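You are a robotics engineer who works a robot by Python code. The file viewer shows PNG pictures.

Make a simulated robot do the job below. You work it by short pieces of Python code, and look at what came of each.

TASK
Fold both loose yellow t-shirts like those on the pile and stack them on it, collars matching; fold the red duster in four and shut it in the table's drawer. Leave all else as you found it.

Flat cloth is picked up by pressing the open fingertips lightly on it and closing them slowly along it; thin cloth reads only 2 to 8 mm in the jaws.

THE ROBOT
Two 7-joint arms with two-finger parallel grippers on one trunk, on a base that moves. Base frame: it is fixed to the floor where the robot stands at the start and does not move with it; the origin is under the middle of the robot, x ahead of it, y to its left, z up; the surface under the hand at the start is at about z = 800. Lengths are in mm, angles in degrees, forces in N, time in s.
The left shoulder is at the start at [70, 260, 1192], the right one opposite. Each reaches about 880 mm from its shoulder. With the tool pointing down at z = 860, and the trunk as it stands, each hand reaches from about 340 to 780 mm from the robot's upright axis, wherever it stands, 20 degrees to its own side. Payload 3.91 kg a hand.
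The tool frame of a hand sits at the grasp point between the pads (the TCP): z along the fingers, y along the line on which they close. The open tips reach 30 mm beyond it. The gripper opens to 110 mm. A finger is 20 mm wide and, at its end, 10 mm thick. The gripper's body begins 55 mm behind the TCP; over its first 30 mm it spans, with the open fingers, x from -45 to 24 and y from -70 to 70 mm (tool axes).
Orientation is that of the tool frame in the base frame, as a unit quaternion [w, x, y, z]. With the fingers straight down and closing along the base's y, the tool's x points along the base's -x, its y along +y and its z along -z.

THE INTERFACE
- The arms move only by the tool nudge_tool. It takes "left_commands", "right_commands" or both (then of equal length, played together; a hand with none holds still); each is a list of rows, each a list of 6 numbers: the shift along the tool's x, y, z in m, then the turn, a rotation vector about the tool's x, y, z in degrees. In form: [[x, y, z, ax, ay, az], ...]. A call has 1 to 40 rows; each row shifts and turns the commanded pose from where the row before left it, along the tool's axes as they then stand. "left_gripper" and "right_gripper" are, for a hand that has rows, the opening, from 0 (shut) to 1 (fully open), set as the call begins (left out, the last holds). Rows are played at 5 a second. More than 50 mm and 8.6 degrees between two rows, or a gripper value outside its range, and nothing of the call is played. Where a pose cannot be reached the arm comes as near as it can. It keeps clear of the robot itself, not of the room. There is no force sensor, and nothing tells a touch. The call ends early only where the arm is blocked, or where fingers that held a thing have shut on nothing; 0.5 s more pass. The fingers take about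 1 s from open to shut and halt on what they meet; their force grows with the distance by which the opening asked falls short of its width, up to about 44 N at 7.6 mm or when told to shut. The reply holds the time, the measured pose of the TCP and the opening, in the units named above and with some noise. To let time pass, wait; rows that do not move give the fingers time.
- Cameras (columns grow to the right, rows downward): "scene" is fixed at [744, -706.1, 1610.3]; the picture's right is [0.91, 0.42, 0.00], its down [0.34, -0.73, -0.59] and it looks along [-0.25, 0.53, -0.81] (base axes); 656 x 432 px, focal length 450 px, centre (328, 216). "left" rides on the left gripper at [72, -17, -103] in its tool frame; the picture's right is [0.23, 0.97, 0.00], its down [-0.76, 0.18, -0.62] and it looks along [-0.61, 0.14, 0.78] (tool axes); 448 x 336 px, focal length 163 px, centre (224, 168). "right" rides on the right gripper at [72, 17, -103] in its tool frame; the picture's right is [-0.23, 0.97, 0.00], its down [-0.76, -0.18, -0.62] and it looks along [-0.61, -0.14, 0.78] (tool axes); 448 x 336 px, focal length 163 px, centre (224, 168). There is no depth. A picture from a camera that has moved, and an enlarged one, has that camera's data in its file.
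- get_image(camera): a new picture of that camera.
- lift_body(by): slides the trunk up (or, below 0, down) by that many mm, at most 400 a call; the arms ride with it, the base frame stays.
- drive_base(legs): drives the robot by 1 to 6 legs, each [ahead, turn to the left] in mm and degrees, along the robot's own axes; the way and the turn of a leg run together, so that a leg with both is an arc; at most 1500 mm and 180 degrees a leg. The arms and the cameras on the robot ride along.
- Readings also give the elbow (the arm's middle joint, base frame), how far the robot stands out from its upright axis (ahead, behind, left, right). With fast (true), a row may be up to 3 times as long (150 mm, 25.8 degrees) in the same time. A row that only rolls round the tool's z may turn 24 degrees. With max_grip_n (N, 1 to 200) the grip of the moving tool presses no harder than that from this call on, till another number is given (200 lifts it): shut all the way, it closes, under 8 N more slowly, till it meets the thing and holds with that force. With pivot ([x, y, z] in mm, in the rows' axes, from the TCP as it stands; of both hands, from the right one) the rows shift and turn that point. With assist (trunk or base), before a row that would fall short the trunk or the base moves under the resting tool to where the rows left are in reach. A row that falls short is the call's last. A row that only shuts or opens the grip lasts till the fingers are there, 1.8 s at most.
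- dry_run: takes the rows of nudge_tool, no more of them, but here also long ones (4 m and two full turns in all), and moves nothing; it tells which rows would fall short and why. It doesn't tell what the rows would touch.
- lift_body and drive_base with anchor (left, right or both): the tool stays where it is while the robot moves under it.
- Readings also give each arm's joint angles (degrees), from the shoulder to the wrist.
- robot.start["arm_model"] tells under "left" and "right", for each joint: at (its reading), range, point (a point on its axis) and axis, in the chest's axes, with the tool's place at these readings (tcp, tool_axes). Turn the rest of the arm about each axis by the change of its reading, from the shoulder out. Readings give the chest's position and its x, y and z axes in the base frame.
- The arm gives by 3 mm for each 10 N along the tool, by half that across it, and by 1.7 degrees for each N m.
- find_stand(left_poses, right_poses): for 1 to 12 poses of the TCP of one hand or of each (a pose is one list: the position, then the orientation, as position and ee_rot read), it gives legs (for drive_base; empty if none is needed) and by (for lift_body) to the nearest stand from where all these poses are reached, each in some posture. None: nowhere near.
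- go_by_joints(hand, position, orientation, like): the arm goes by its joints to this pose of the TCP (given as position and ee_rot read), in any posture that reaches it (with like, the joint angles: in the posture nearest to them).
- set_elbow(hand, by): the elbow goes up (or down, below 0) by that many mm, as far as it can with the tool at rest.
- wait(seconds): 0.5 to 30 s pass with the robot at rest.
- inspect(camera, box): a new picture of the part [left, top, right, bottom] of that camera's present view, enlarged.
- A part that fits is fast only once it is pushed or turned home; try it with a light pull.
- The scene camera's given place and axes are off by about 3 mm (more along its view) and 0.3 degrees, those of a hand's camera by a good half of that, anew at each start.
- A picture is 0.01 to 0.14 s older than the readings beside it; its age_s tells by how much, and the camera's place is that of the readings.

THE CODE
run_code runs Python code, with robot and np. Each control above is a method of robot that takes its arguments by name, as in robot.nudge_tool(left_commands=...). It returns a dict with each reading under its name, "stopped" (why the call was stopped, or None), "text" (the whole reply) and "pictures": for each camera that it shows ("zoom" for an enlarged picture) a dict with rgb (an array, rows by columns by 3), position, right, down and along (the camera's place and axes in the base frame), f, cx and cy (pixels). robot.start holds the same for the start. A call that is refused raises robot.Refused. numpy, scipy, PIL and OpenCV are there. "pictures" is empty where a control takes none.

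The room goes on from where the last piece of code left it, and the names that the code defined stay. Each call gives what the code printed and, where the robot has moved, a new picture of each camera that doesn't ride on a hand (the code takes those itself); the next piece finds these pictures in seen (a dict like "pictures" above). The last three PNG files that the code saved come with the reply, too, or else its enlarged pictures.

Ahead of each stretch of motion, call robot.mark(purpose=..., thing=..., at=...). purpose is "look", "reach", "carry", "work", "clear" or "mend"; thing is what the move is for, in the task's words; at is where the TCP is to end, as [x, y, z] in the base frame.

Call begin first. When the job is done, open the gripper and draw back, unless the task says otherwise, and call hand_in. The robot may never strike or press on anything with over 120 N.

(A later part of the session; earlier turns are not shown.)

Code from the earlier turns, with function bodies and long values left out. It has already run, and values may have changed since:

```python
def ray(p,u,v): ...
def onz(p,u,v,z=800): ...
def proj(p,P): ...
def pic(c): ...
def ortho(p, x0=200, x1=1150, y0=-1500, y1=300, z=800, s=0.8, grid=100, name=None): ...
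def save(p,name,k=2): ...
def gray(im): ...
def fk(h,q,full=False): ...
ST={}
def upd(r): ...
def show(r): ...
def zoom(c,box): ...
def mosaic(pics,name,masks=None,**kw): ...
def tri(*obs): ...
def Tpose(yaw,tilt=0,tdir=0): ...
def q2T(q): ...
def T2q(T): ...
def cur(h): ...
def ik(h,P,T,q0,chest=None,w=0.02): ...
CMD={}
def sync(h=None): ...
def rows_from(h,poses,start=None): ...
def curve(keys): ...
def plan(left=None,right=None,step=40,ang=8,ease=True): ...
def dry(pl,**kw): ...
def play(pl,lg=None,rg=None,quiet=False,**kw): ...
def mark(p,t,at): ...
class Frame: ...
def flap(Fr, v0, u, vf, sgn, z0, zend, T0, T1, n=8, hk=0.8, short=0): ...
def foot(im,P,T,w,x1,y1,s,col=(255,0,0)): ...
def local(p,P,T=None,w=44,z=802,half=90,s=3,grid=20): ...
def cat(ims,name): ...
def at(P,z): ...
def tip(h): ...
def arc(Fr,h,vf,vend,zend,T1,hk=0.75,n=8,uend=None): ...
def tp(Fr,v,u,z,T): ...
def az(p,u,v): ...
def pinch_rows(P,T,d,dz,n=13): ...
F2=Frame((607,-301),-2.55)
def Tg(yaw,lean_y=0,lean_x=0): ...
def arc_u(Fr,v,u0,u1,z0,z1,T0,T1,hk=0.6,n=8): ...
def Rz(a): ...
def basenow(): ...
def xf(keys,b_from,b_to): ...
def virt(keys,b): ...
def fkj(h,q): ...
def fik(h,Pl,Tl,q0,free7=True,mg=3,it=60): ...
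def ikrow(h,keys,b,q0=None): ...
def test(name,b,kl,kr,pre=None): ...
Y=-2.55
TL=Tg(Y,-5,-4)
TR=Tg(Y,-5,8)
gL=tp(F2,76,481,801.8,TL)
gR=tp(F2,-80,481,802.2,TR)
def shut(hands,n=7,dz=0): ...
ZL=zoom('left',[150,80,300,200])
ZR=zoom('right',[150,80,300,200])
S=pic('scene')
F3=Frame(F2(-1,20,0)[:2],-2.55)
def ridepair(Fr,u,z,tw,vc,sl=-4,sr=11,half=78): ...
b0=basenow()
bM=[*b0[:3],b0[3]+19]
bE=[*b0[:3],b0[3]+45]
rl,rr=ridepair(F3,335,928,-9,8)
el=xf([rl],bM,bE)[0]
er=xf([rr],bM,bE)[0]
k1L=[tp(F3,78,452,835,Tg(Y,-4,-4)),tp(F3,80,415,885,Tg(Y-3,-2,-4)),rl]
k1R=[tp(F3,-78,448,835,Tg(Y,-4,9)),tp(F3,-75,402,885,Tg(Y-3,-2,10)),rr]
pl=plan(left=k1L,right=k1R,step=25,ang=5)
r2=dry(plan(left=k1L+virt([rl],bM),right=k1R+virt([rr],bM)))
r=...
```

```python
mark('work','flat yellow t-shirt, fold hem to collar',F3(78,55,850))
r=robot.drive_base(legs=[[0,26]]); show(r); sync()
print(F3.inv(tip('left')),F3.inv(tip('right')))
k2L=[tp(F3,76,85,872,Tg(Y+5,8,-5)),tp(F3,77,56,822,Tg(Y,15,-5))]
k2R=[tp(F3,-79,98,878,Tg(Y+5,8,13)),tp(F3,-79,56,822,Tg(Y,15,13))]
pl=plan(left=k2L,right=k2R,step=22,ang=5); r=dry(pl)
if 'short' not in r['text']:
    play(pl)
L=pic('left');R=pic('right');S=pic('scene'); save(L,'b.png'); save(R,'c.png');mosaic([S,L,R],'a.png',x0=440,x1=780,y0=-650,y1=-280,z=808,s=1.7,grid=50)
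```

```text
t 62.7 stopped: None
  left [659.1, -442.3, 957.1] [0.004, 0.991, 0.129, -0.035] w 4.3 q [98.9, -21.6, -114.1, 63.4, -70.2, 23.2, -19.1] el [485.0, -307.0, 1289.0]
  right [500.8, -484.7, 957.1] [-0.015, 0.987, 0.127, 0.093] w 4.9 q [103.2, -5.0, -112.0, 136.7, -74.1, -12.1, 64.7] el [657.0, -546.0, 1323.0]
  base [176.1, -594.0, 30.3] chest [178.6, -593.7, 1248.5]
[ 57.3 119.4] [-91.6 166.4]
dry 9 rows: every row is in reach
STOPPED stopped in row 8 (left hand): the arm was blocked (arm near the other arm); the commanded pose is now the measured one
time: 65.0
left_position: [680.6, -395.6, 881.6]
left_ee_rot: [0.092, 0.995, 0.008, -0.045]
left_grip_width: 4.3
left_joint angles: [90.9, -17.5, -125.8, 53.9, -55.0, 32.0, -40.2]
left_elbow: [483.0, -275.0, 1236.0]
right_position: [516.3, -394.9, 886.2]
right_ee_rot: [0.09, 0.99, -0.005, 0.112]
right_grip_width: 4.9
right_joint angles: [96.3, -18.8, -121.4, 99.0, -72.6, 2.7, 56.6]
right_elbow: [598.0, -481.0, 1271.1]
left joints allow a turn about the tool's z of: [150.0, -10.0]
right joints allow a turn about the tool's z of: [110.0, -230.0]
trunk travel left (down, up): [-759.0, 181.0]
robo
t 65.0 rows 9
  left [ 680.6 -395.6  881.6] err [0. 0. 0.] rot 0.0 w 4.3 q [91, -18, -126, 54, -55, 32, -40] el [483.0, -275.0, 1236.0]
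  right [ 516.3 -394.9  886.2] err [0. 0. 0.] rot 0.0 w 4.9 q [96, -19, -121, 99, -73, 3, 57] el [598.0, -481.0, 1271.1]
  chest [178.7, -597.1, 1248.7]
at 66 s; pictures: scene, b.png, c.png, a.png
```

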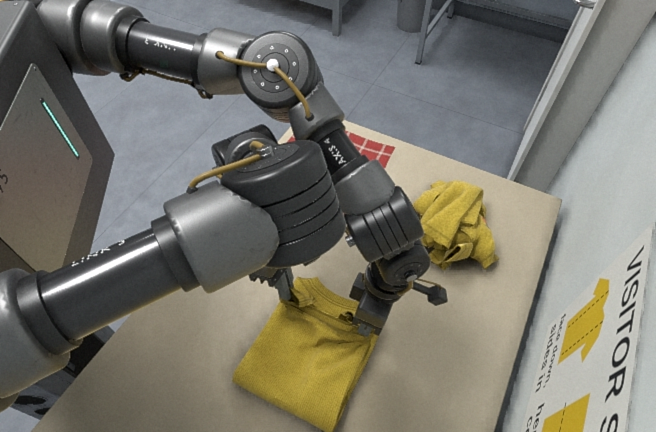

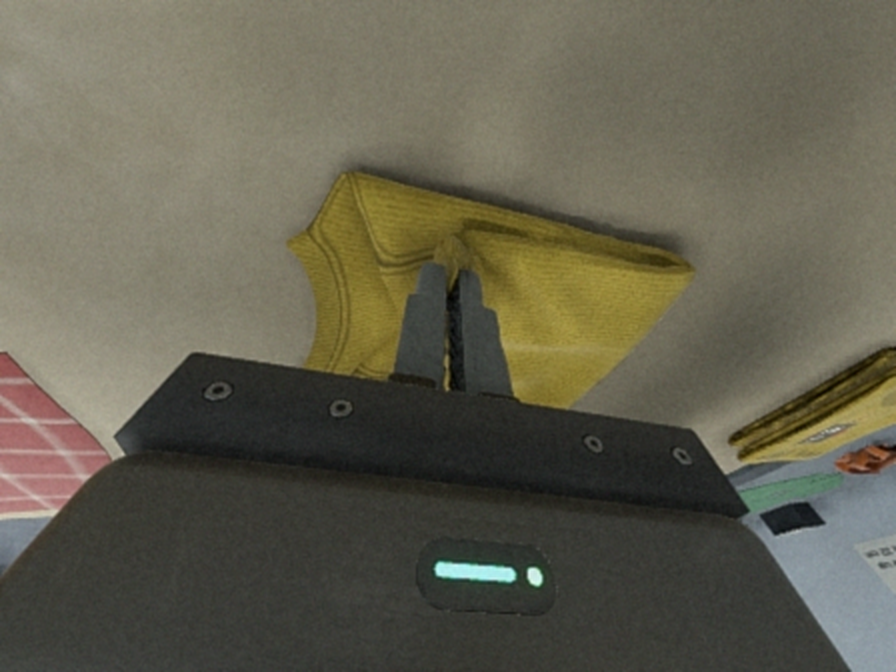

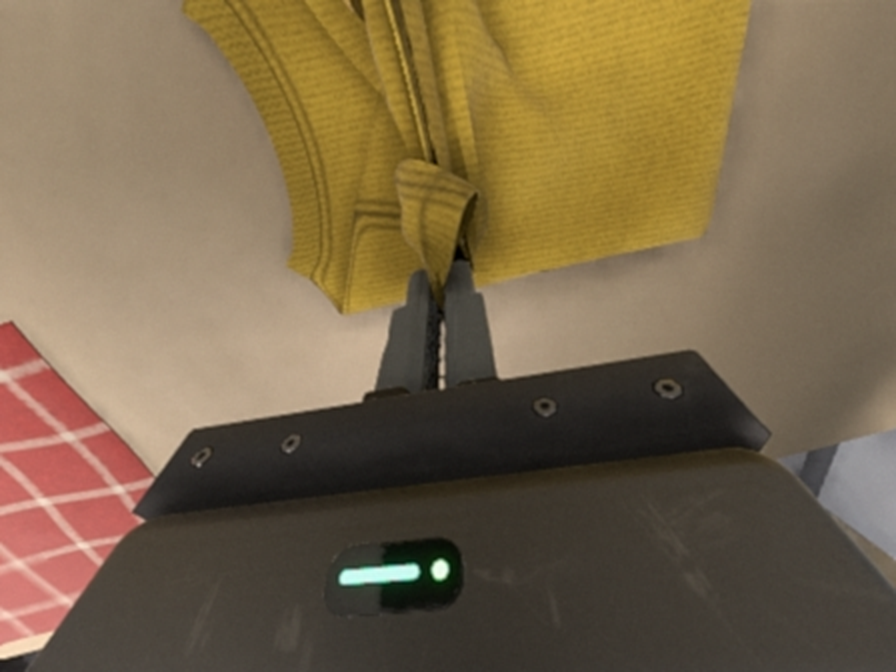

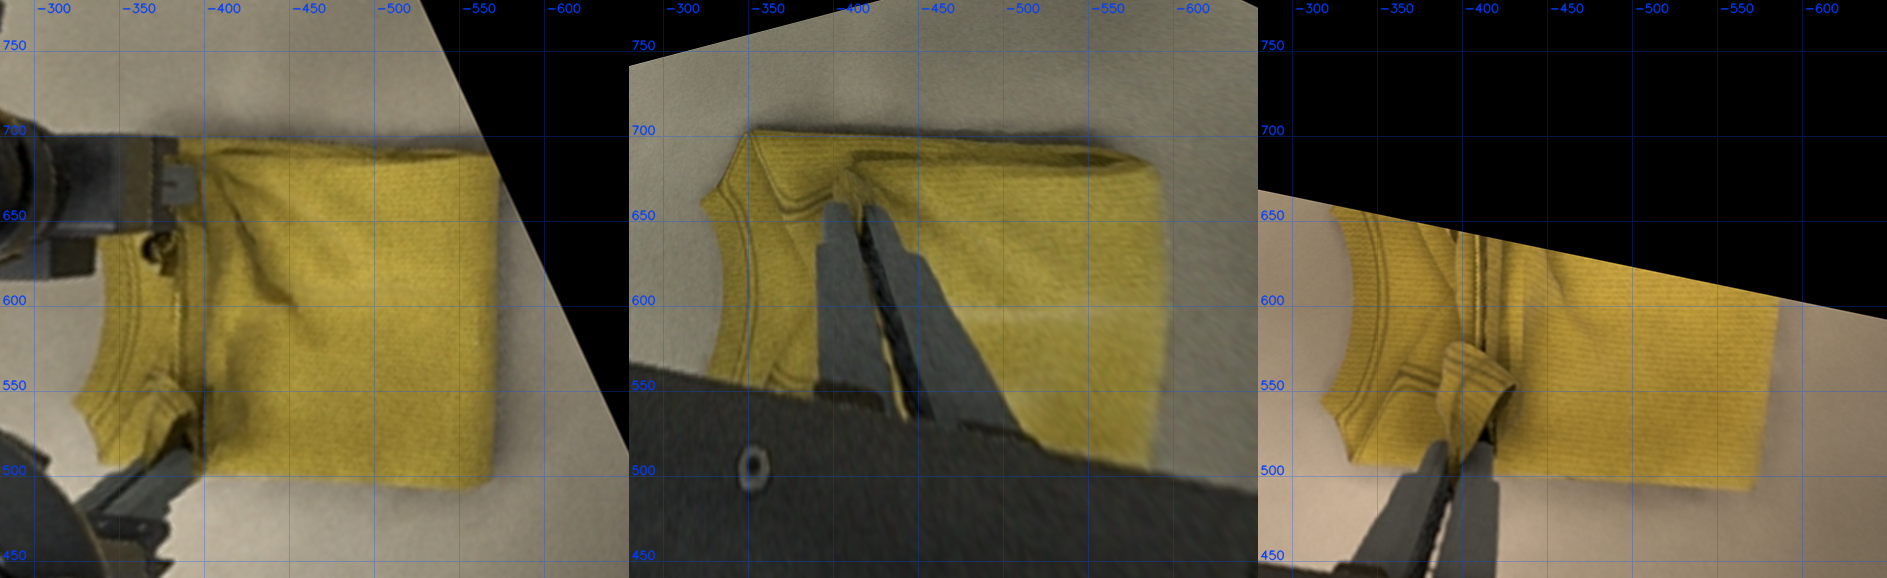

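```python
def segd(a,b,c,d):
    s=np.linspace(0,1,25)[:,None]; A=a+s*(b-a); B=c+s*(d-c)
    D=np.linalg.norm(A[:,None]-B[None],axis=2); return D.min()
def caps(h,q):
    P,T,pts,axs=fk(h,q,True); sy=-17 if h=='left' else 17
    cam=P+T@np.array([72,sy,-103.])
    return {'upper':(pts[1],pts[3],55),'fore':(pts[3],pts[4],52),'wrist':(pts[4],pts[5],52),'hand':(pts[5],P-T[:,2]*85,45),
            'body':(P-T[:,2]*70-T[:,0]*10-T[:,1]*45,P-T[:,2]*70-T[:,0]*10+T[:,1]*45,35),'cam':(cam,cam-T[:,2]*10,20),'fing':(P-T[:,2]*50,P+T[:,2]*20,15)}
def clear(ql,qr,n=2):
    A=caps('left',ql);B=caps('right',qr); out=[]
    for i,a in A.items():
        for j,b in B.items(): out.append((round(segd(a[0],a[1],b[0],b[1])-a[2]-b[2]),i,j))
    return sorted(out)[:n]
def solve(kl,kr,b,ql=None,qr=None,mg=1):
    ql=ST['left_joint angles'] if ql is None else ql; qr=ST['right_joint angles'] if qr is None else qr
    C=Rz(b[3]); o=np.array(b[:3],float)
    ql,el,_=fik('left',C.T@(kl[0]-o),C.T@kl[1],ql,mg=mg); qr,er,_=fik('right',C.T@(kr[0]-o),C.T@kr[1],qr,mg=mg)
    return ql,qr,round(el,1),round(er,1)
b=basenow(); print(b)
print('now',clear(ST['left_joint angles'],ST['right_joint angles']))
for i in [5,6,7,8]:
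    ql,qr,el,er=solve(pl['left'][i],pl['right'][i],b); print(i,F3.inv(pl['right'][i][0]),el,er,clear(ql,qr),ql.round(),qr.round())
for hd in [24,27,30,33]:
  for (tl,sl,tr,sr) in [(20,-5,5,13),(20,0,5,5),(10,-5,10,13),(10,0,10,5),(10,-10,10,20),(10,5,10,20)]:
    bb=[*b[:3],hd]
    u=56 if tr==5 else 29; z=822 if tr==5 else 805
    ql,qr,el,er=solve(tp(F3,78,u,z,Tg(Y,tl,sl)),tp(F3,-79,u,z,Tg(Y,tr,sr)),bb); print(hd,(tl,sl,tr,sr),el,er,clear(ql,qr))
```

```text
[ 178.7        -597.1        1248.7          30.21890619]
now [(-8, 'fore', 'fore'), (8, 'fore', 'wrist')]
5 [-85.6  78.7] 0.2 0.2 [(-6, 'fore', 'fore'), (9, 'fore', 'wrist')] [  92.  -17. -125.   54.  -56.   32.  -40.] [  97.  -18. -121.  100.  -73.    2.   57.]
6 [-85.3  65.3] 0.2 0.1 [(-10, 'fore', 'fore'), (6, 'upper', 'fore')] [  90.  -16. -127.   53.  -54.   33.  -42.] [  95.  -21. -123.   93.  -73.    5.   54.]
7 [-85.4  53.4] 0.2 0.5 [(-15, 'fore', 'fore'), (2, 'upper', 'fore')] [  88.  -16. -128.   50.  -51.   35.  -45.] [  89.  -22. -121.   84.  -78.    4.   49.]
8 [-85.5  48.2] 0.3 1.1 [(-17, 'fore', 'fore'), (1, 'fore', 'wrist')] [  87.  -15. -129.   49.  -50.   36.  -47.] [  85.  -22. -118.   79.  -83.    2.   46.]
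24 (20, -5, 5, 13) 0.2 0.2 [(39, 'fore', 'fore'), (39, 'fore', 'wrist')]
24 (20, 0, 5, 5) 0.1 0.1 [(33, 'fore', 'fore'), (33, 'fore', 'wrist')]
24 (10, -5, 10, 13) 0.1 21.0 [(11, 'fore', 'fore'), (11, 'fore', 'wrist')]
24 (10, 0, 10, 5) 0.1 8.4 [(-7, 'fore', 'fore'), (-7, 'fore', 'wrist')]
24 (10, -10, 10, 20) 0.2 34.6 [(13, 'fore', 'fore'), (17, 'fore', 'wrist')]
24 (10, 5, 10, 20) 0.1 34.6 [(29, 'fore', 'fore'), (29, 'fore', 'wrist')]
27 (20, -5, 5, 13) 0.2 0.3 [(30, 'fore', 'fore'), (31, 'fore', 'wrist')]
27 (20, 0, 5, 5) 0.1 0.4 [(21, 'fore', 'fore'), (21, 'fore', 'wrist')]
27 (10, -5, 10, 13) 0.2 10.7 [(-3, 'fore', 'fore'), (4, 'fore', 'wrist')]
27 (10, 0, 10, 5) 0.5 0.4 [(-12, 'fore', 'fore'), (-9, 'fore', 'wrist')]
27 (10, -10, 10, 20) 0.2 25.3 [(-11, 'fore', 'fore'), (-2, 'upper', 'fore')]
27 (10, 5, 10, 20) 0.1 25.3 [(21, 'fore', 'fore'), (24, 'fore', 'wrist')]
30 (20, -5, 5, 13) 0.4 0.1 [(11, 'fore', 'fore'), (15, 'fore', 'wrist')]
30 (20, 0, 5, 5) 0.1 0.3 [(8, 'fore', 'fore'), (8, 'fore', 'wrist')]
30 (10, -5, 10, 13) 0.5 0.4 [(-22, 'fore', 'fore'), (-1, 'fore', 'wrist')]
30 (10, 0, 10, 5) 0.2 0.2 [(-21, 'fore', 'fore'), (-12, 'fore', 'wrist')]
30 (10, -10, 10, 20) 2.1 15.9 [(-29, 'fore', 'fore'), (-14, 'upper', 'fore')]
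30 (10, 5, 10, 20) 0.3 15.9 [(10, 'fore', 'fore'), (20, 'fore', 'wrist')]
33 (20, -5, 5, 13) 0.4 0.0 [(-14, 'fore', 'fore'), (-7, 'fore', 'wrist')]
33 (20, 0, 5, 5) 0.2 0.2 [(-7, 'fore', 'fore'), (-7, 'fore', 'wrist')]
33 (10, -5, 10, 13) 2.0 0.4 [(-42, 'fore', 'fore'), (-15, 'upper', 'fore')]
33 (10, 0, 10, 5) 0.5 0.1 [(-39, 'fore', 'fore'), (-24, 'fore', 'wrist')]
33 (10, -10, 10, 20) 15.9 6.4 [(-26, 'fore', 'fore'), (-4, 'upper', 'fore')]
33 (10, 5, 10, 20) 0.2 6.4 [(-3, 'fore', 'fore'), (17, 'fore', 'wrist')]
at 66 s; pictures: none, as the robot has not moved
```

```python
res=[]
for hd in [22,25,28,30.2]:
 for dz in [-60,0,60,120]:
  for fw in [-60,0,40]:
   for sl,sr in [(0,8),(5,13),(8,16),(0,13)]:
    bb=[b[0]+fw*np.cos(np.radians(28)),b[1]+fw*np.sin(np.radians(28)),b[2]+dz,hd]
    ql,qr,el,er=solve(tp(F3,78,29,805,Tg(Y,11,sl)),tp(F3,-79,29,805,Tg(Y,10,sr)),bb)
    if el<2 and er<2: res.append((clear(ql,qr,2),hd,dz,fw,sl,sr,ql.round().tolist(),qr.round().tolist()))
res.sort(key=lambda r:-r[0][0][0])
for r_ in res[:14]: print(r_)
print()
for r_ in [x for x in res if x[2]==0 and x[3]==0][:6]: print(r_)
for (tl,sl,tr,sr) in [(22,0,2,13),(20,5,5,13),(20,5,8,14)]:
    ql,qr,el,er=solve(tp(F3,78,56,822,Tg(Y,tl,sl)),tp(F3,-79,56,822,Tg(Y,tr,sr)),b); print((tl,sl,tr,sr),el,er,clear(ql,qr,4))
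```

```text
([(52, 'fore', 'fore'), (52, 'fore', 'wrist')], 22, 120, 0, 0, 13, [74.0, -5.0, -133.0, 48.0, -40.0, 21.0, -48.0], [31.0, -22.0, -53.0, 49.0, -50.0, -93.0, -50.0])
([(49, 'wrist', 'fore'), (49, 'wrist', 'wrist')], 22, 120, 40, 0, 13, [75.0, -1.0, -130.0, 62.0, -40.0, 11.0, -44.0], [26.0, -22.0, -50.0, 53.0, -64.0, -98.0, -37.0])
([(41, 'hand', 'cam'), (45, 'wrist', 'cam')], 22, 60, -60, 8, 16, [80.0, -1.0, -130.0, 53.0, -38.0, 18.0, -50.0], [33.0, -22.0, -55.0, 56.0, -10.0, -100.0, -89.0])
([(41, 'hand', 'cam'), (48, 'body', 'cam')], 22, 120, 0, 0, 8, [74.0, -5.0, -133.0, 48.0, -40.0, 21.0, -48.0], [30.0, -22.0, -47.0, 50.0, -46.0, -94.0, -60.0])
([(41, 'hand', 'cam'), (44, 'wrist', 'fore')], 22, 120, 0, 5, 13, [74.0, -1.0, -130.0, 57.0, -37.0, 12.0, -47.0], [31.0, -22.0, -53.0, 49.0, -50.0, -93.0, -50.0])
([(41, 'hand', 'cam'), (41, 'wrist', 'fore')], 22, 120, 0, 8, 16, [74.0, 1.0, -130.0, 61.0, -34.0, 7.0, -47.0], [32.0, -22.0, -56.0, 49.0, -51.0, -92.0, -47.0])
([(32, 'wrist', 'fore'), (32, 'wrist', 'wrist')], 22, 120, 40, 5, 13, [75.0, 2.0, -129.0, 68.0, -37.0, 3.0, -44.0], [26.0, -22.0, -50.0, 53.0, -64.0, -98.0, -37.0])
([(29, 'wrist', 'fore'), (29, 'wrist', 'wrist')], 22, 120, 40, 8, 16, [75.0, 4.0, -128.0, 71.0, -35.0, -1.0, -44.0], [27.0, -22.0, -54.0, 53.0, -64.0, -98.0, -34.0])
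([(18, 'fore', 'fore'), (18, 'fore', 'wrist')], 25, 120, 0, 0, 13, [72.0, -11.0, -136.0, 41.0, -40.0, 25.0, -50.0], [36.0, -22.0, -53.0, 42.0, -70.0, -87.0, -28.0])
([(18, 'fore', 'fore'), (24, 'fore', 'wrist')], 28, -60, 40, 0, 8, [94.0, -2.0, -119.0, 78.0, -54.0, 16.0, -37.0], [91.0, -22.0, -112.0, 88.0, -80.0, 4.0, 50.0])
([(17, 'wrist', 'fore'), (17, 'wrist', 'wrist')], 25, 120, 0, 8, 16, [74.0, -4.0, -131.0, 56.0, -35.0, 10.0, -49.0], [36.0, -22.0, -56.0, 44.0, -69.0, -89.0, -27.0])
([(15, 'fore', 'fore'), (15, 'fore', 'wrist')], 25, 120, 0, 5, 13, [74.0, -6.0, -132.0, 51.0, -37.0, 15.0, -49.0], [36.0, -22.0, -53.0, 42.0, -70.0, -87.0, -28.0])
([(13, 'fore', 'fore'), (21, 'fore', 'wrist')], 30.2, -60, 40, 0, 8, [94.0, -5.0, -120.0, 75.0, -53.0, 18.0, -39.0], [96.0, -22.0, -118.0, 92.0, -72.0, 8.0, 55.0])
([(12, 'fore', 'fore'), (19, 'fore', 'wrist')], 28, 0, 40, 0, 8, [87.0, -4.0, -123.0, 72.0, -50.0, 14.0, -40.0], [81.0, -22.0, -114.0, 80.0, -81.0, -4.0, 45.0])

([(-3, 'fore', 'fore'), (4, 'fore', 'wrist')], 30.2, 0, 0, 5, 13, [87.0, -7.0, -125.0, 64.0, -45.0, 17.0, -45.0], [81.0, -22.0, -116.0, 74.0, -82.0, -5.0, 42.0])
([(-8, 'fore', 'fore'), (-4, 'fore', 'wrist')], 28, 0, 0, 0, 8, [87.0, -8.0, -127.0, 60.0, -48.0, 23.0, -45.0], [82.0, -22.0, -115.0, 71.0, -80.0, -1.0, 36.0])
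([(-8, 'fore', 'fore'), (3, 'fore', 'wrist')], 30.2, 0, 0, 0, 13, [87.0, -11.0, -128.0, 56.0, -48.0, 26.0, -46.0], [81.0, -22.0, -116.0, 74.0, -82.0, -5.0, 42.0])
([(-15, 'fore', 'fore'), (-6, 'fore', 'wrist')], 30.2, 0, 0, 0, 8, [87.0, -11.0, -128.0, 56.0, -48.0, 26.0, -46.0], [87.0, -22.0, -123.0, 77.0, -70.0, 6.0, 44.0])
(22, 0, 2, 13) 0.2 0.1 [(34, 'fore', 'fore'), (35, 'fore', 'wrist'), (53, 'upper', 'fore'), (53, 'upper', 'wrist')]
(20, 5, 5, 13) 0.1 0.1 [(31, 'fore', 'fore'), (32, 'fore', 'wrist'), (50, 'body', 'cam'), (54, 'hand', 'cam')]
(20, 5, 8, 14) 0.1 0.2 [(27, 'fore', 'fore'), (29, 'fore', 'wrist'), (53, 'body', 'cam'), (53, 'hand', 'cam')]
at 66 s; pictures: none, as the robot has not moved
```

```python
print(F3.inv(tip('left')),F3.inv(tip('right')))
k2L=[tp(F3,78,68,848,Tg(Y+2,17,0)),tp(F3,78,55,822,Tg(Y,20,3))]
k2R=[tp(F3,-80,68,848,Tg(Y+2,4,12)),tp(F3,-79,55,822,Tg(Y,3,12))]
pl=plan(left=k2L,right=k2R,step=15,ang=4); r=dry(pl)
def track(pl,b=None,every=1,v=False):
    b=basenow() if b is None else b; ql=qr=None; out=[]
    n=len(next(iter(pl.values())))
    for i in range(0,n,every):
        kl=pl['left'][i] if 'left' in pl else CMD['left']; kr=pl['right'][i] if 'right' in pl else CMD['right']
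        ql,qr,el,er=solve(kl,kr,b,ql,qr); c=clear(ql,qr,1)[0]; out.append(c[0])
        if v or max(el,er)>2: print(i,el,er,c,ql.round().astype(int).tolist(),qr.round().astype(int).tolist())
    print('clearance',out); return min(out)
track(pl)
if 'short' not in r['text']:
    mark('work','flat yellow t-shirt, fold hem to collar',k2L[-1][0]); play(pl)
    print(clear(ST['left_joint angles'],ST['right_joint angles']))
L=pic('left');R=pic('right');S=pic('scene'); save(L,'b.png'); save(R,'c.png');mosaic([S,L,R],'a.png',x0=440,x1=780,y0=-650,y1=-280,z=808,s=1.7,grid=50)
b=basenow(); res=[]
for hd in [24,26,28,30.2]:
 for dz in [-60,0]:
  for fw in [0,40,70]:
   for sl,sr in [(0,5),(0,8),(4,10),(5,13)]:
    bb=[b[0]+fw*np.cos(np.radians(28)),b[1]+fw*np.sin(np.radians(28)),b[2]+dz,hd]
    ql,qr,el,er=solve(tp(F3,78,29,805,Tg(Y,9,sl)),tp(F3,-79,29,805,Tg(Y,8,sr)),bb)
    if el<2 and er<2 and qr[0]>60: res.append((clear(ql,qr,2),hd,dz,fw,sl,sr,ql.round().tolist(),qr.round().tolist()))
res.sort(key=lambda r:-r[0][0][0])
for r_ in res[:12]: print(r_)
print()
for r_ in [x for x in res if x[2]==0][:8]: print(r_)
```

```text
[76.3 76.9] [-78.6  82.9]
dry 6 rows: every row is in reach
clearance [-1, 14, 26, 30, 31, 31]
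t 71.9 rows 6
  left [ 679.8 -366.2  849.9] err [ 0.2  2.8 -0.3] rot 0.4 w 4.3 q [86, -6, -122, 62, -44, 24, -46] el [462.0, -202.0, 1208.0]
  right [ 517.4 -368.5  850.8] err [-0.2  2.  -0.5] rot 0.2 w 4.9 q [91, -18, -122, 95, -69, -6, 56] el [605.0, -486.0, 1239.0]
  chest [179.0, -594.2, 1247.5]
[(31, 'fore', 'fore'), (32, 'fore', 'wrist')]
([(23, 'fore', 'fore'), (30, 'fore', 'wrist')], 26, -60, 40, 0, 8, [95.0, -1.0, -119.0, 81.0, -54.0, 14.0, -34.0], [90.0, -22.0, -110.0, 88.0, -81.0, 1.0, 50.0])
([(22, 'fore', 'fore'), (26, 'wrist', 'fore')], 26, -60, 70, 0, 5, [94.0, 1.0, -118.0, 89.0, -55.0, 10.0, -30.0], [92.0, -22.0, -112.0, 95.0, -76.0, 4.0, 55.0])
([(21, 'fore', 'fore'), (23, 'fore', 'wrist')], 24, -60, 40, 0, 5, [95.0, 2.0, -119.0, 84.0, -54.0, 13.0, -33.0], [88.0, -22.0, -107.0, 85.0, -82.0, 1.0, 44.0])
([(20, 'fore', 'fore'), (26, 'wrist', 'fore')], 28, -60, 70, 0, 8, [94.0, -2.0, -118.0, 86.0, -55.0, 11.0, -31.0], [92.0, -22.0, -112.0, 97.0, -78.0, 2.0, 59.0])
([(19, 'fore', 'fore'), (25, 'fore', 'wrist')], 26, -60, 40, 0, 5, [95.0, -1.0, -119.0, 81.0, -54.0, 14.0, -34.0], [94.0, -22.0, -115.0, 90.0, -72.0, 7.0, 50.0])
([(19, 'fore', 'fore'), (29, 'fore', 'wrist')], 28, -60, 40, 0, 8, [95.0, -3.0, -120.0, 79.0, -54.0, 16.0, -36.0], [95.0, -22.0, -116.0, 93.0, -73.0, 5.0, 55.0])
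([(19, 'fore', 'fore'), (30, 'fore', 'wrist')], 28, -60, 40, 4, 10, [94.0, -1.0, -119.0, 83.0, -52.0, 9.0, -34.0], [92.0, -22.0, -113.0, 91.0, -79.0, 2.0, 54.0])
([(18, 'fore', 'fore'), (24, 'fore', 'wrist')], 26, 0, 40, 0, 8, [88.0, -2.0, -123.0, 75.0, -50.0, 12.0, -38.0], [79.0, -22.0, -111.0, 81.0, -83.0, -7.0, 44.0])
([(18, 'fore', 'fore'), (27, 'wrist', 'fore')], 26, 0, 70, 0, 5, [88.0, -1.0, -121.0, 83.0, -51.0, 7.0, -33.0], [82.0, -22.0, -114.0, 87.0, -77.0, -4.0, 49.0])
([(18, 'fore', 'fore'), (27, 'wrist', 'fore')], 28, 0, 70, 0, 8, [88.0, -4.0, -122.0, 80.0, -51.0, 8.0, -35.0], [82.0, -22.0, -115.0, 89.0, -79.0, -6.0, 54.0])
([(17, 'fore', 'fore'), (25, 'wrist', 'fore')], 28, -60, 70, 0, 5, [94.0, -2.0, -118.0, 86.0, -55.0, 11.0, -31.0], [94.0, -21.0, -114.0, 97.0, -72.0, 5.0, 58.0])
([(17, 'fore', 'fore'), (30, 'wrist', 'fore')], 30.2, -60, 40, 5, 13, [94.0, -3.0, -119.0, 82.0, -51.0, 10.0, -35.0], [93.0, -22.0, -114.0, 94.0, -80.0, 1.0, 59.0])

([(18, 'fore', 'fore'), (24, 'fore', 'wrist')], 26, 0, 40, 0, 8, [88.0, -2.0, -123.0, 75.0, -50.0, 12.0, -38.0], [79.0, -22.0, -111.0, 81.0, -83.0, -7.0, 44.0])
([(18, 'fore', 'fore'), (27, 'wrist', 'fore')], 26, 0, 70, 0, 5, [88.0, -1.0, -121.0, 83.0, -51.0, 7.0, -33.0], [82.0, -22.0, -114.0, 87.0, -77.0, -4.0, 49.0])
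([(18, 'fore', 'fore'), (27, 'wrist', 'fore')], 28, 0, 70, 0, 8, [88.0, -4.0, -122.0, 80.0, -51.0, 8.0, -35.0], [82.0, -22.0, -115.0, 89.0, -79.0, -6.0, 54.0])
([(15, 'fore', 'fore'), (18, 'fore', 'wrist')], 24, 0, 40, 0, 5, [88.0, 0.0, -123.0, 78.0, -50.0, 10.0, -36.0], [78.0, -22.0, -109.0, 78.0, -83.0, -7.0, 38.0])
([(15, 'fore', 'fore'), (25, 'fore', 'wrist')], 28, 0, 40, 4, 10, [88.0, -3.0, -122.0, 77.0, -48.0, 7.0, -38.0], [82.0, -22.0, -115.0, 84.0, -80.0, -6.0, 49.0])
([(14, 'fore', 'fore'), (28, 'wrist', 'fore')], 28, 0, 70, 0, 5, [88.0, -4.0, -122.0, 80.0, -51.0, 8.0, -35.0], [86.0, -22.0, -120.0, 91.0, -71.0, -0.0, 54.0])
([(13, 'fore', 'fore'), (19, 'fore', 'wrist')], 26, 0, 40, 0, 5, [88.0, -2.0, -123.0, 75.0, -50.0, 12.0, -38.0], [84.0, -22.0, -117.0, 82.0, -74.0, -1.0, 44.0])
([(13, 'fore', 'fore'), (24, 'fore', 'wrist')], 28, 0, 40, 0, 8, [88.0, -5.0, -124.0, 72.0, -50.0, 14.0, -39.0], [85.0, -22.0, -118.0, 85.0, -75.0, -2.0, 49.0])
at 73 s; pictures: scene, b.png, c.png, a.png
```

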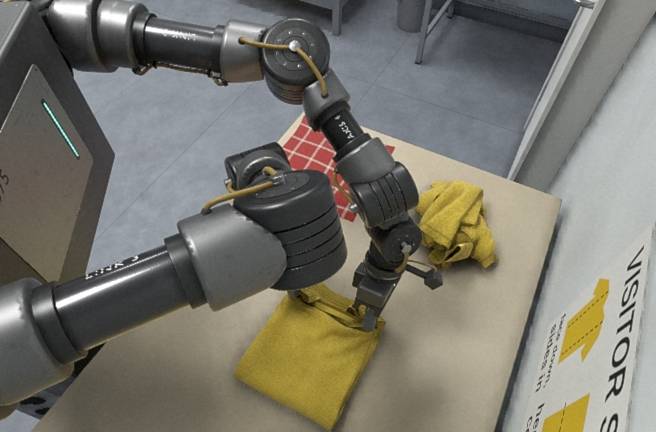

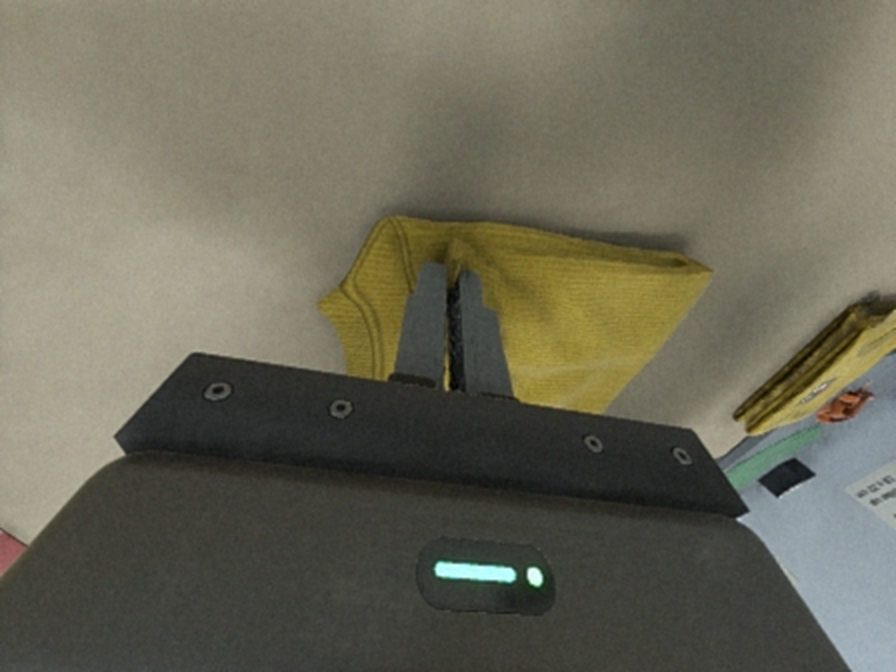

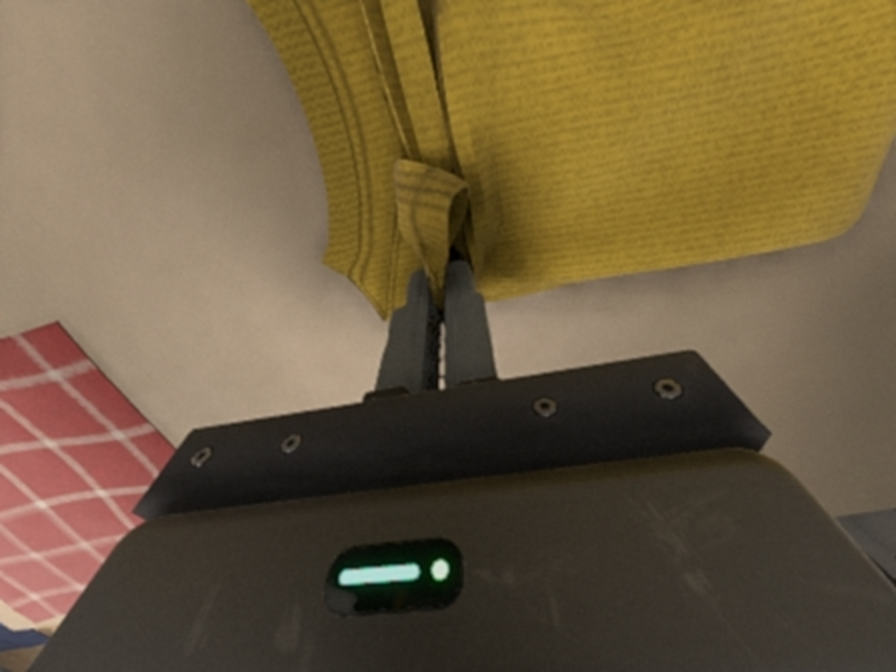

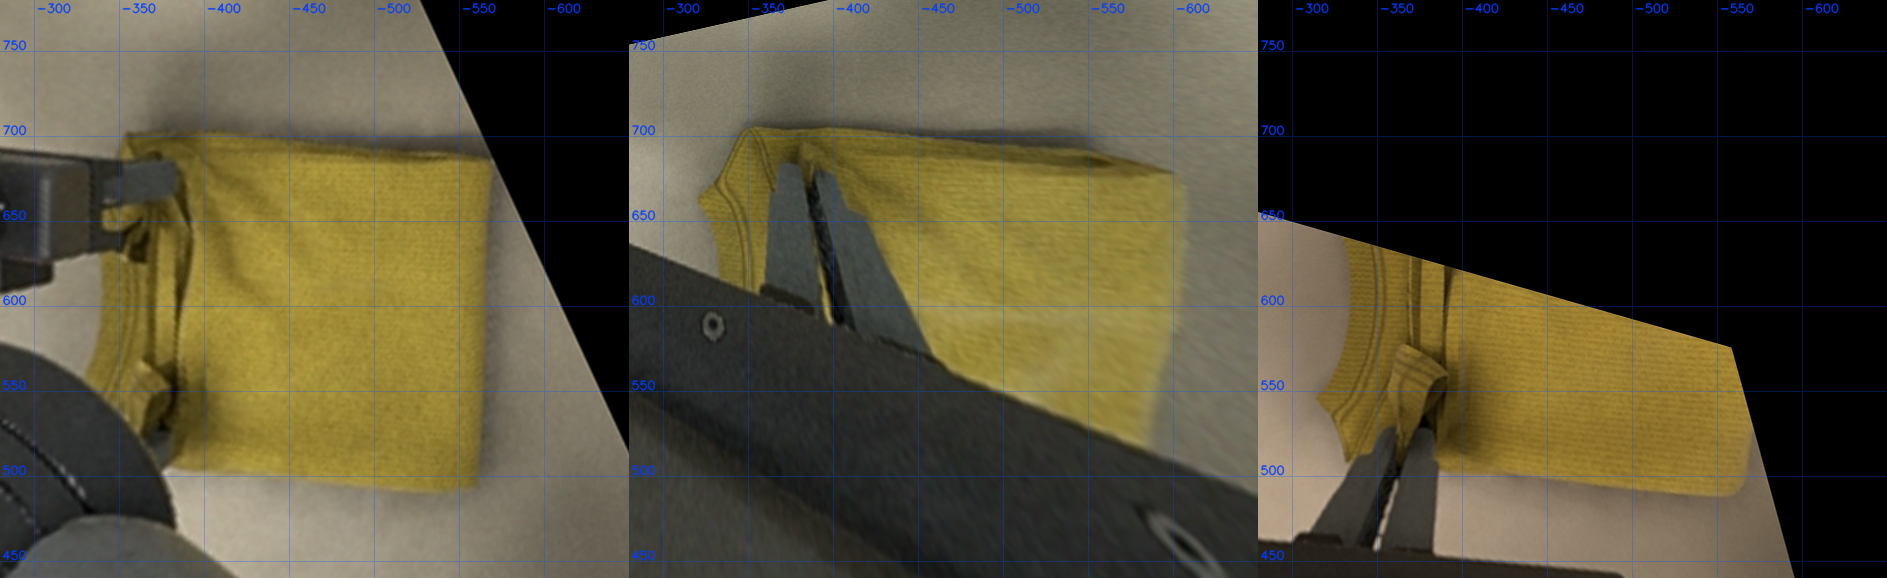

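```python
sync()
mark('clear','flat yellow t-shirt, hem',F3(78,10,850))
kl=[tp(F3,78,44,823,Tg(Y,17,3))]; kr=[tp(F3,-79,44,822,Tg(Y,1,11))]
play(plan(left=kl,right=kr,step=5),lg=26,rg=26,max_grip_n=200,quiet=True)
kl=[tp(F3,78,25,819,Tg(Y,12,3)),tp(F3,78,-4,815,Tg(Y,6,3))]; kr=[tp(F3,-79,25,818,Tg(Y,-3,11)),tp(F3,-79,-4,816,Tg(Y,-7,11))]
pl=plan(left=kl,right=kr,step=14,ang=4); r=dry(pl); c=track(pl)
L=pic('left');R=pic('right');S=pic('scene')
ZL=zoom('left',[130,80,320,220]);ZR=zoom('right',[130,40,320,190]);save(ZL,'a.png');save(ZR,'b.png')
```

```text
dry 5 rows: every row is in reach
clearance [26, 24, 20, 17, 16]
at 76 s; pictures: scene, a.png, b.png
```

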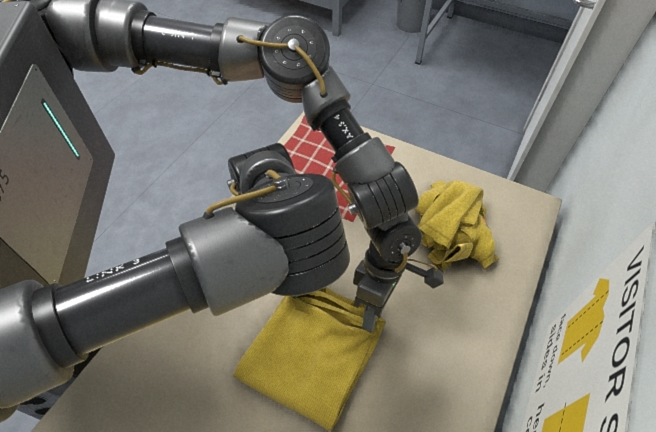

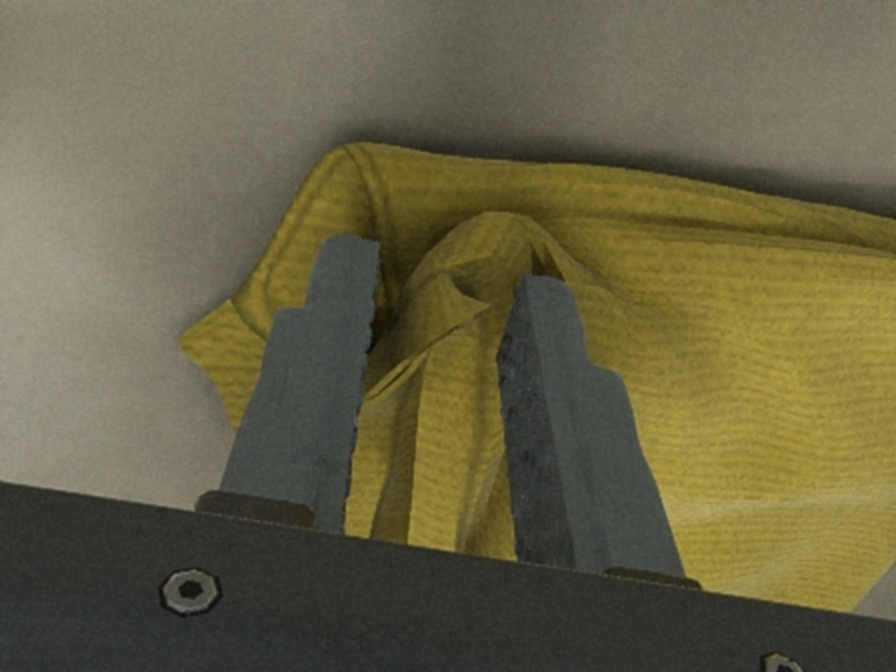

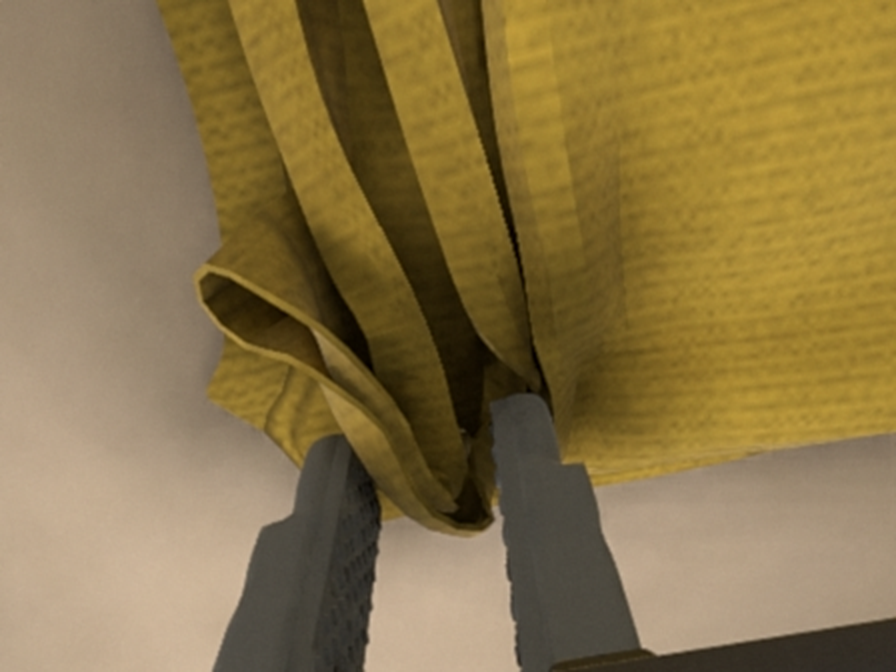

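```python
kl=[tp(F3,78,25,818,Tg(Y,12,3)),tp(F3,78,-4,814,Tg(Y,6,3)),tp(F3,78,-8,840,Tg(Y,6,3))]; kr=[tp(F3,-79,25,817,Tg(Y,-3,11)),tp(F3,-79,-4,815,Tg(Y,-7,11)),tp(F3,-79,-8,840,Tg(Y,-7,11))]
pl=plan(left=kl,right=kr,step=14,ang=4); r=dry(pl); c=track(pl)
if 'short' not in r['text'] and c>8:
    play(pl)
L=pic('left');R=pic('right');S=pic('scene')
ZL=zoom('left',[150,60,400,230]);ZR=zoom('right',[150,20,400,200]);save(ZL,'b.png');save(ZR,'c.png');mosaic([S,L,R],'a.png',x0=440,x1=780,y0=-650,y1=-280,z=808,s=1.7,grid=50)
```

```text
dry 7 rows: every row is in reach
clearance [26, 23, 20, 17, 16, 18, 18]
t 82.0 rows 7
  left [ 681.6 -313.3  869.3] err [-0.4 -0.1 -0.5] rot 0.4 w 26.2 q [91, -7, -123, 64, -53, 17, -47] el [466.0, -207.0, 1238.0]
  right [ 520.9 -312.8  869.3] err [0.2 0.  0.1] rot 0.4 w 25.9 q [90, -16, -117, 92, -67, -13, 50] el [612.0, -491.0, 1237.0]
  chest [179.2, -594.1, 1248.0]
at 82 s; pictures: scene, b.png, c.png, a.png
```

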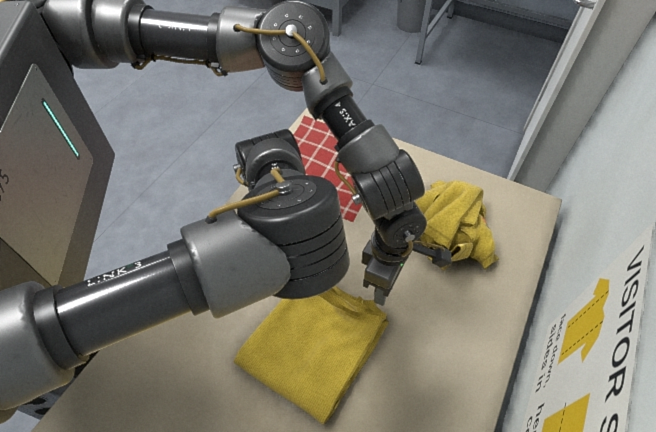

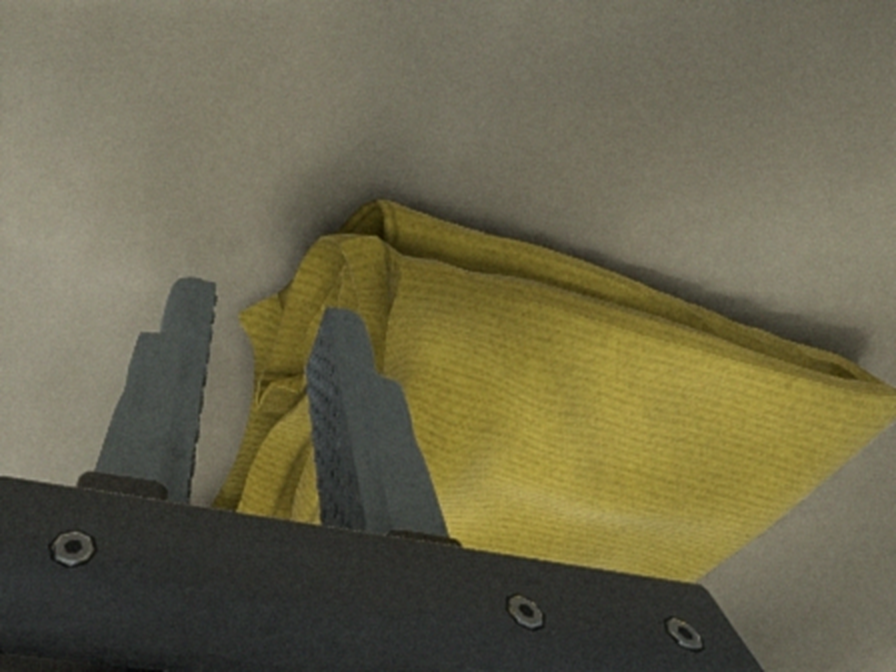

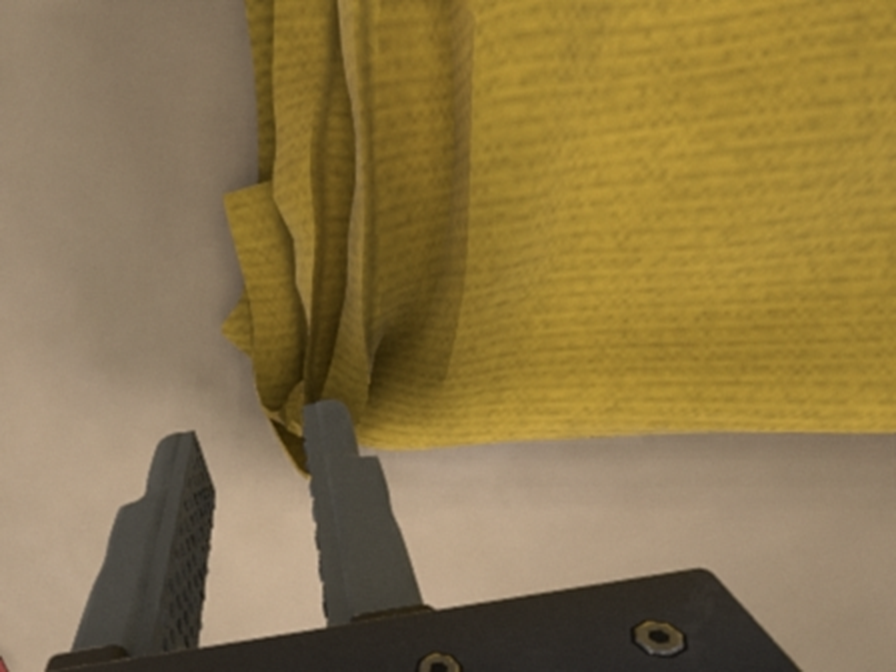

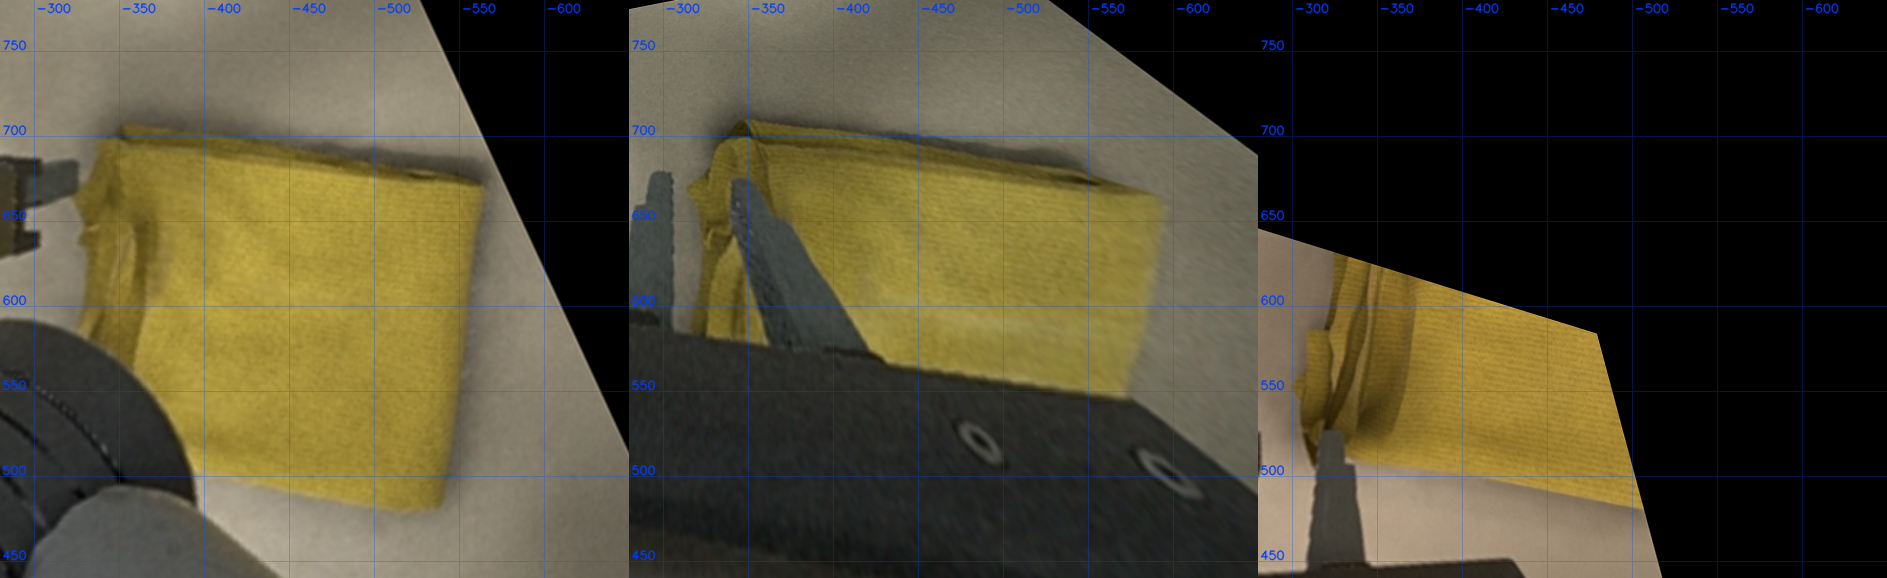

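```python
F4=Frame((612,-307),-8.3); Y4=F4.ang
for n,p in [('collar',(555,-302)),('collar',(668,-314)),('sh',(512,-314)),('sh',(709,-348)),('fold',(480,-537)),('fold',(672,-565))]: print(n,F4.inv(p))
for bx in [130,170]:
 for by in [-520,-470,-420,-370]:
  best=None
  for hd in range(-5,30,2):
    bb=[bx,by,1248,hd]
    ql,qr,el,er=solve(tp(F4,78,27,805,Tg(Y4,9,-2)),tp(F4,-79,27,805,Tg(Y4,9,8)),bb,mg=4)
    if el<2 and er<2 and qr[0]>60:
        c=clear(ql,qr,1)[0]
        if best is None or c[0]>best[0][0]: best=(c,hd,ql.round().tolist(),qr.round().tolist())
  print(bx,by,best)
```

```text
collar [-57.1   3.3]
collar [56.4 -1.2]
sh [-97.9  21.4]
sh [101.9  26.6]
fold [-97.4 246.6]
fold [ 96.6 246.6]
130 -520 ((-37, 'fore', 'fore'), 21, [84.0, -16.0, -130.0, 41.0, -54.0, 31.0, -51.0], [83.0, -19.0, -117.0, 73.0, -77.0, -1.0, 34.0])
130 -470 ((-6, 'fore', 'fore'), 15, [85.0, -10.0, -124.0, 52.0, -55.0, 23.0, -43.0], [85.0, -19.0, -118.0, 80.0, -75.0, -2.0, 35.0])
130 -420 ((21, 'fore', 'fore'), 7, [86.0, -3.0, -120.0, 62.0, -55.0, 16.0, -35.0], [82.0, -19.0, -114.0, 82.0, -80.0, -8.0, 29.0])
130 -370 ((40, 'fore', 'fore'), 1, [85.0, -0.0, -118.0, 66.0, -56.0, 12.0, -29.0], [84.0, -19.0, -118.0, 88.0, -75.0, -7.0, 28.0])
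170 -520 ((-11, 'fore', 'fore'), 23, [86.0, -11.0, -124.0, 57.0, -54.0, 22.0, -46.0], [83.0, -19.0, -116.0, 81.0, -78.0, -3.0, 43.0])
170 -470 ((13, 'fore', 'fore'), 17, [86.0, -7.0, -121.0, 64.0, -55.0, 16.0, -39.0], [84.0, -19.0, -117.0, 88.0, -77.0, -4.0, 44.0])
170 -420 ((37, 'fore', 'fore'), 9, [86.0, -2.0, -118.0, 72.0, -56.0, 10.0, -30.0], [82.0, -19.0, -115.0, 91.0, -80.0, -9.0, 39.0])
170 -370 ((46, 'hand', 'cam'), 3, [85.0, 0.0, -116.0, 75.0, -56.0, 7.0, -24.0], [84.0, -19.0, -118.0, 96.0, -77.0, -9.0, 38.0])
at 82 s; pictures: none, as the robot has not moved
```

```python
b=basenow(); bN=[130,-380,b[2],2]
TL=Tg(Y4,9,-2); TR=Tg(Y4,9,8)
hl=tp(F4,78,27,920,TL); hr=tp(F4,-79,27,920,TR)
kl=xf([hl],bN,b); kr=xf([hr],bN,b)
pl=plan(left=[(CMD['left'][0]+[0,10,50],CMD['left'][1])]+kl,right=[(CMD['right'][0]+[0,0,50],CMD['right'][1])]+kr); r=dry(pl); c=track(pl)
if 'short' not in r['text'] and c>8:
    mark('reach','folded yellow t-shirt, collar end',hl[0])
    play(pl,lg=50,rg=50)
    r=robot.drive_base(legs=[[-160,0],[0,43],[309,0],[0,-71]]); show(r); sync()
    L=pic('left');R=pic('right');S=pic('scene')
    save(L,'b.png');save(R,'c.png');mosaic([S,L,R],'a.png',x0=440,x1=780,y0=-620,y1=-250,z=808,s=1.7,grid=50)
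```

```text
dry 6 rows: every row is in reach
clearance [20, 25, 24, 32, 44, 46]
t 83.9 rows 6
  left [ 651.3 -296.9  949.5] err [ 0.1 -1.1 -0.1] rot 0.4 w 50.2 q [97, 3, -112, 77, -63, 17, -24] el [440.0, -153.0, 1283.0]
  right [ 499.1 -351.4  949.3] err [ 0.3 -0.3 -0. ] rot 0.3 w 49.7 q [104, -19, -114, 99, -72, 8, 37] el [587.0, -481.0, 1321.0]
  chest [179.1, -594.3, 1248.6]
t 92.4 stopped: None
  left [687.8, -327.3, 949.7] [0.074, 0.995, -0.067, -0.021] w 50.2 q [97.0, 2.8, -112.2, 76.6, -62.9, 17.0, -24.0] el [567.0, -102.0, 1283.0]
  right [527.6, -305.4, 949.9] [0.085, 0.992, -0.071, 0.063] w 49.7 q [104.0, -19.4, -113.9, 98.5, -72.3, 8.3, 36.6] el [546.0, -461.0, 1321.0]
  base [130.3, -377.1, 2.9] chest [131.7, -373.6, 1248.6]
at 92 s; pictures: scene, b.png, c.png, a.png
```

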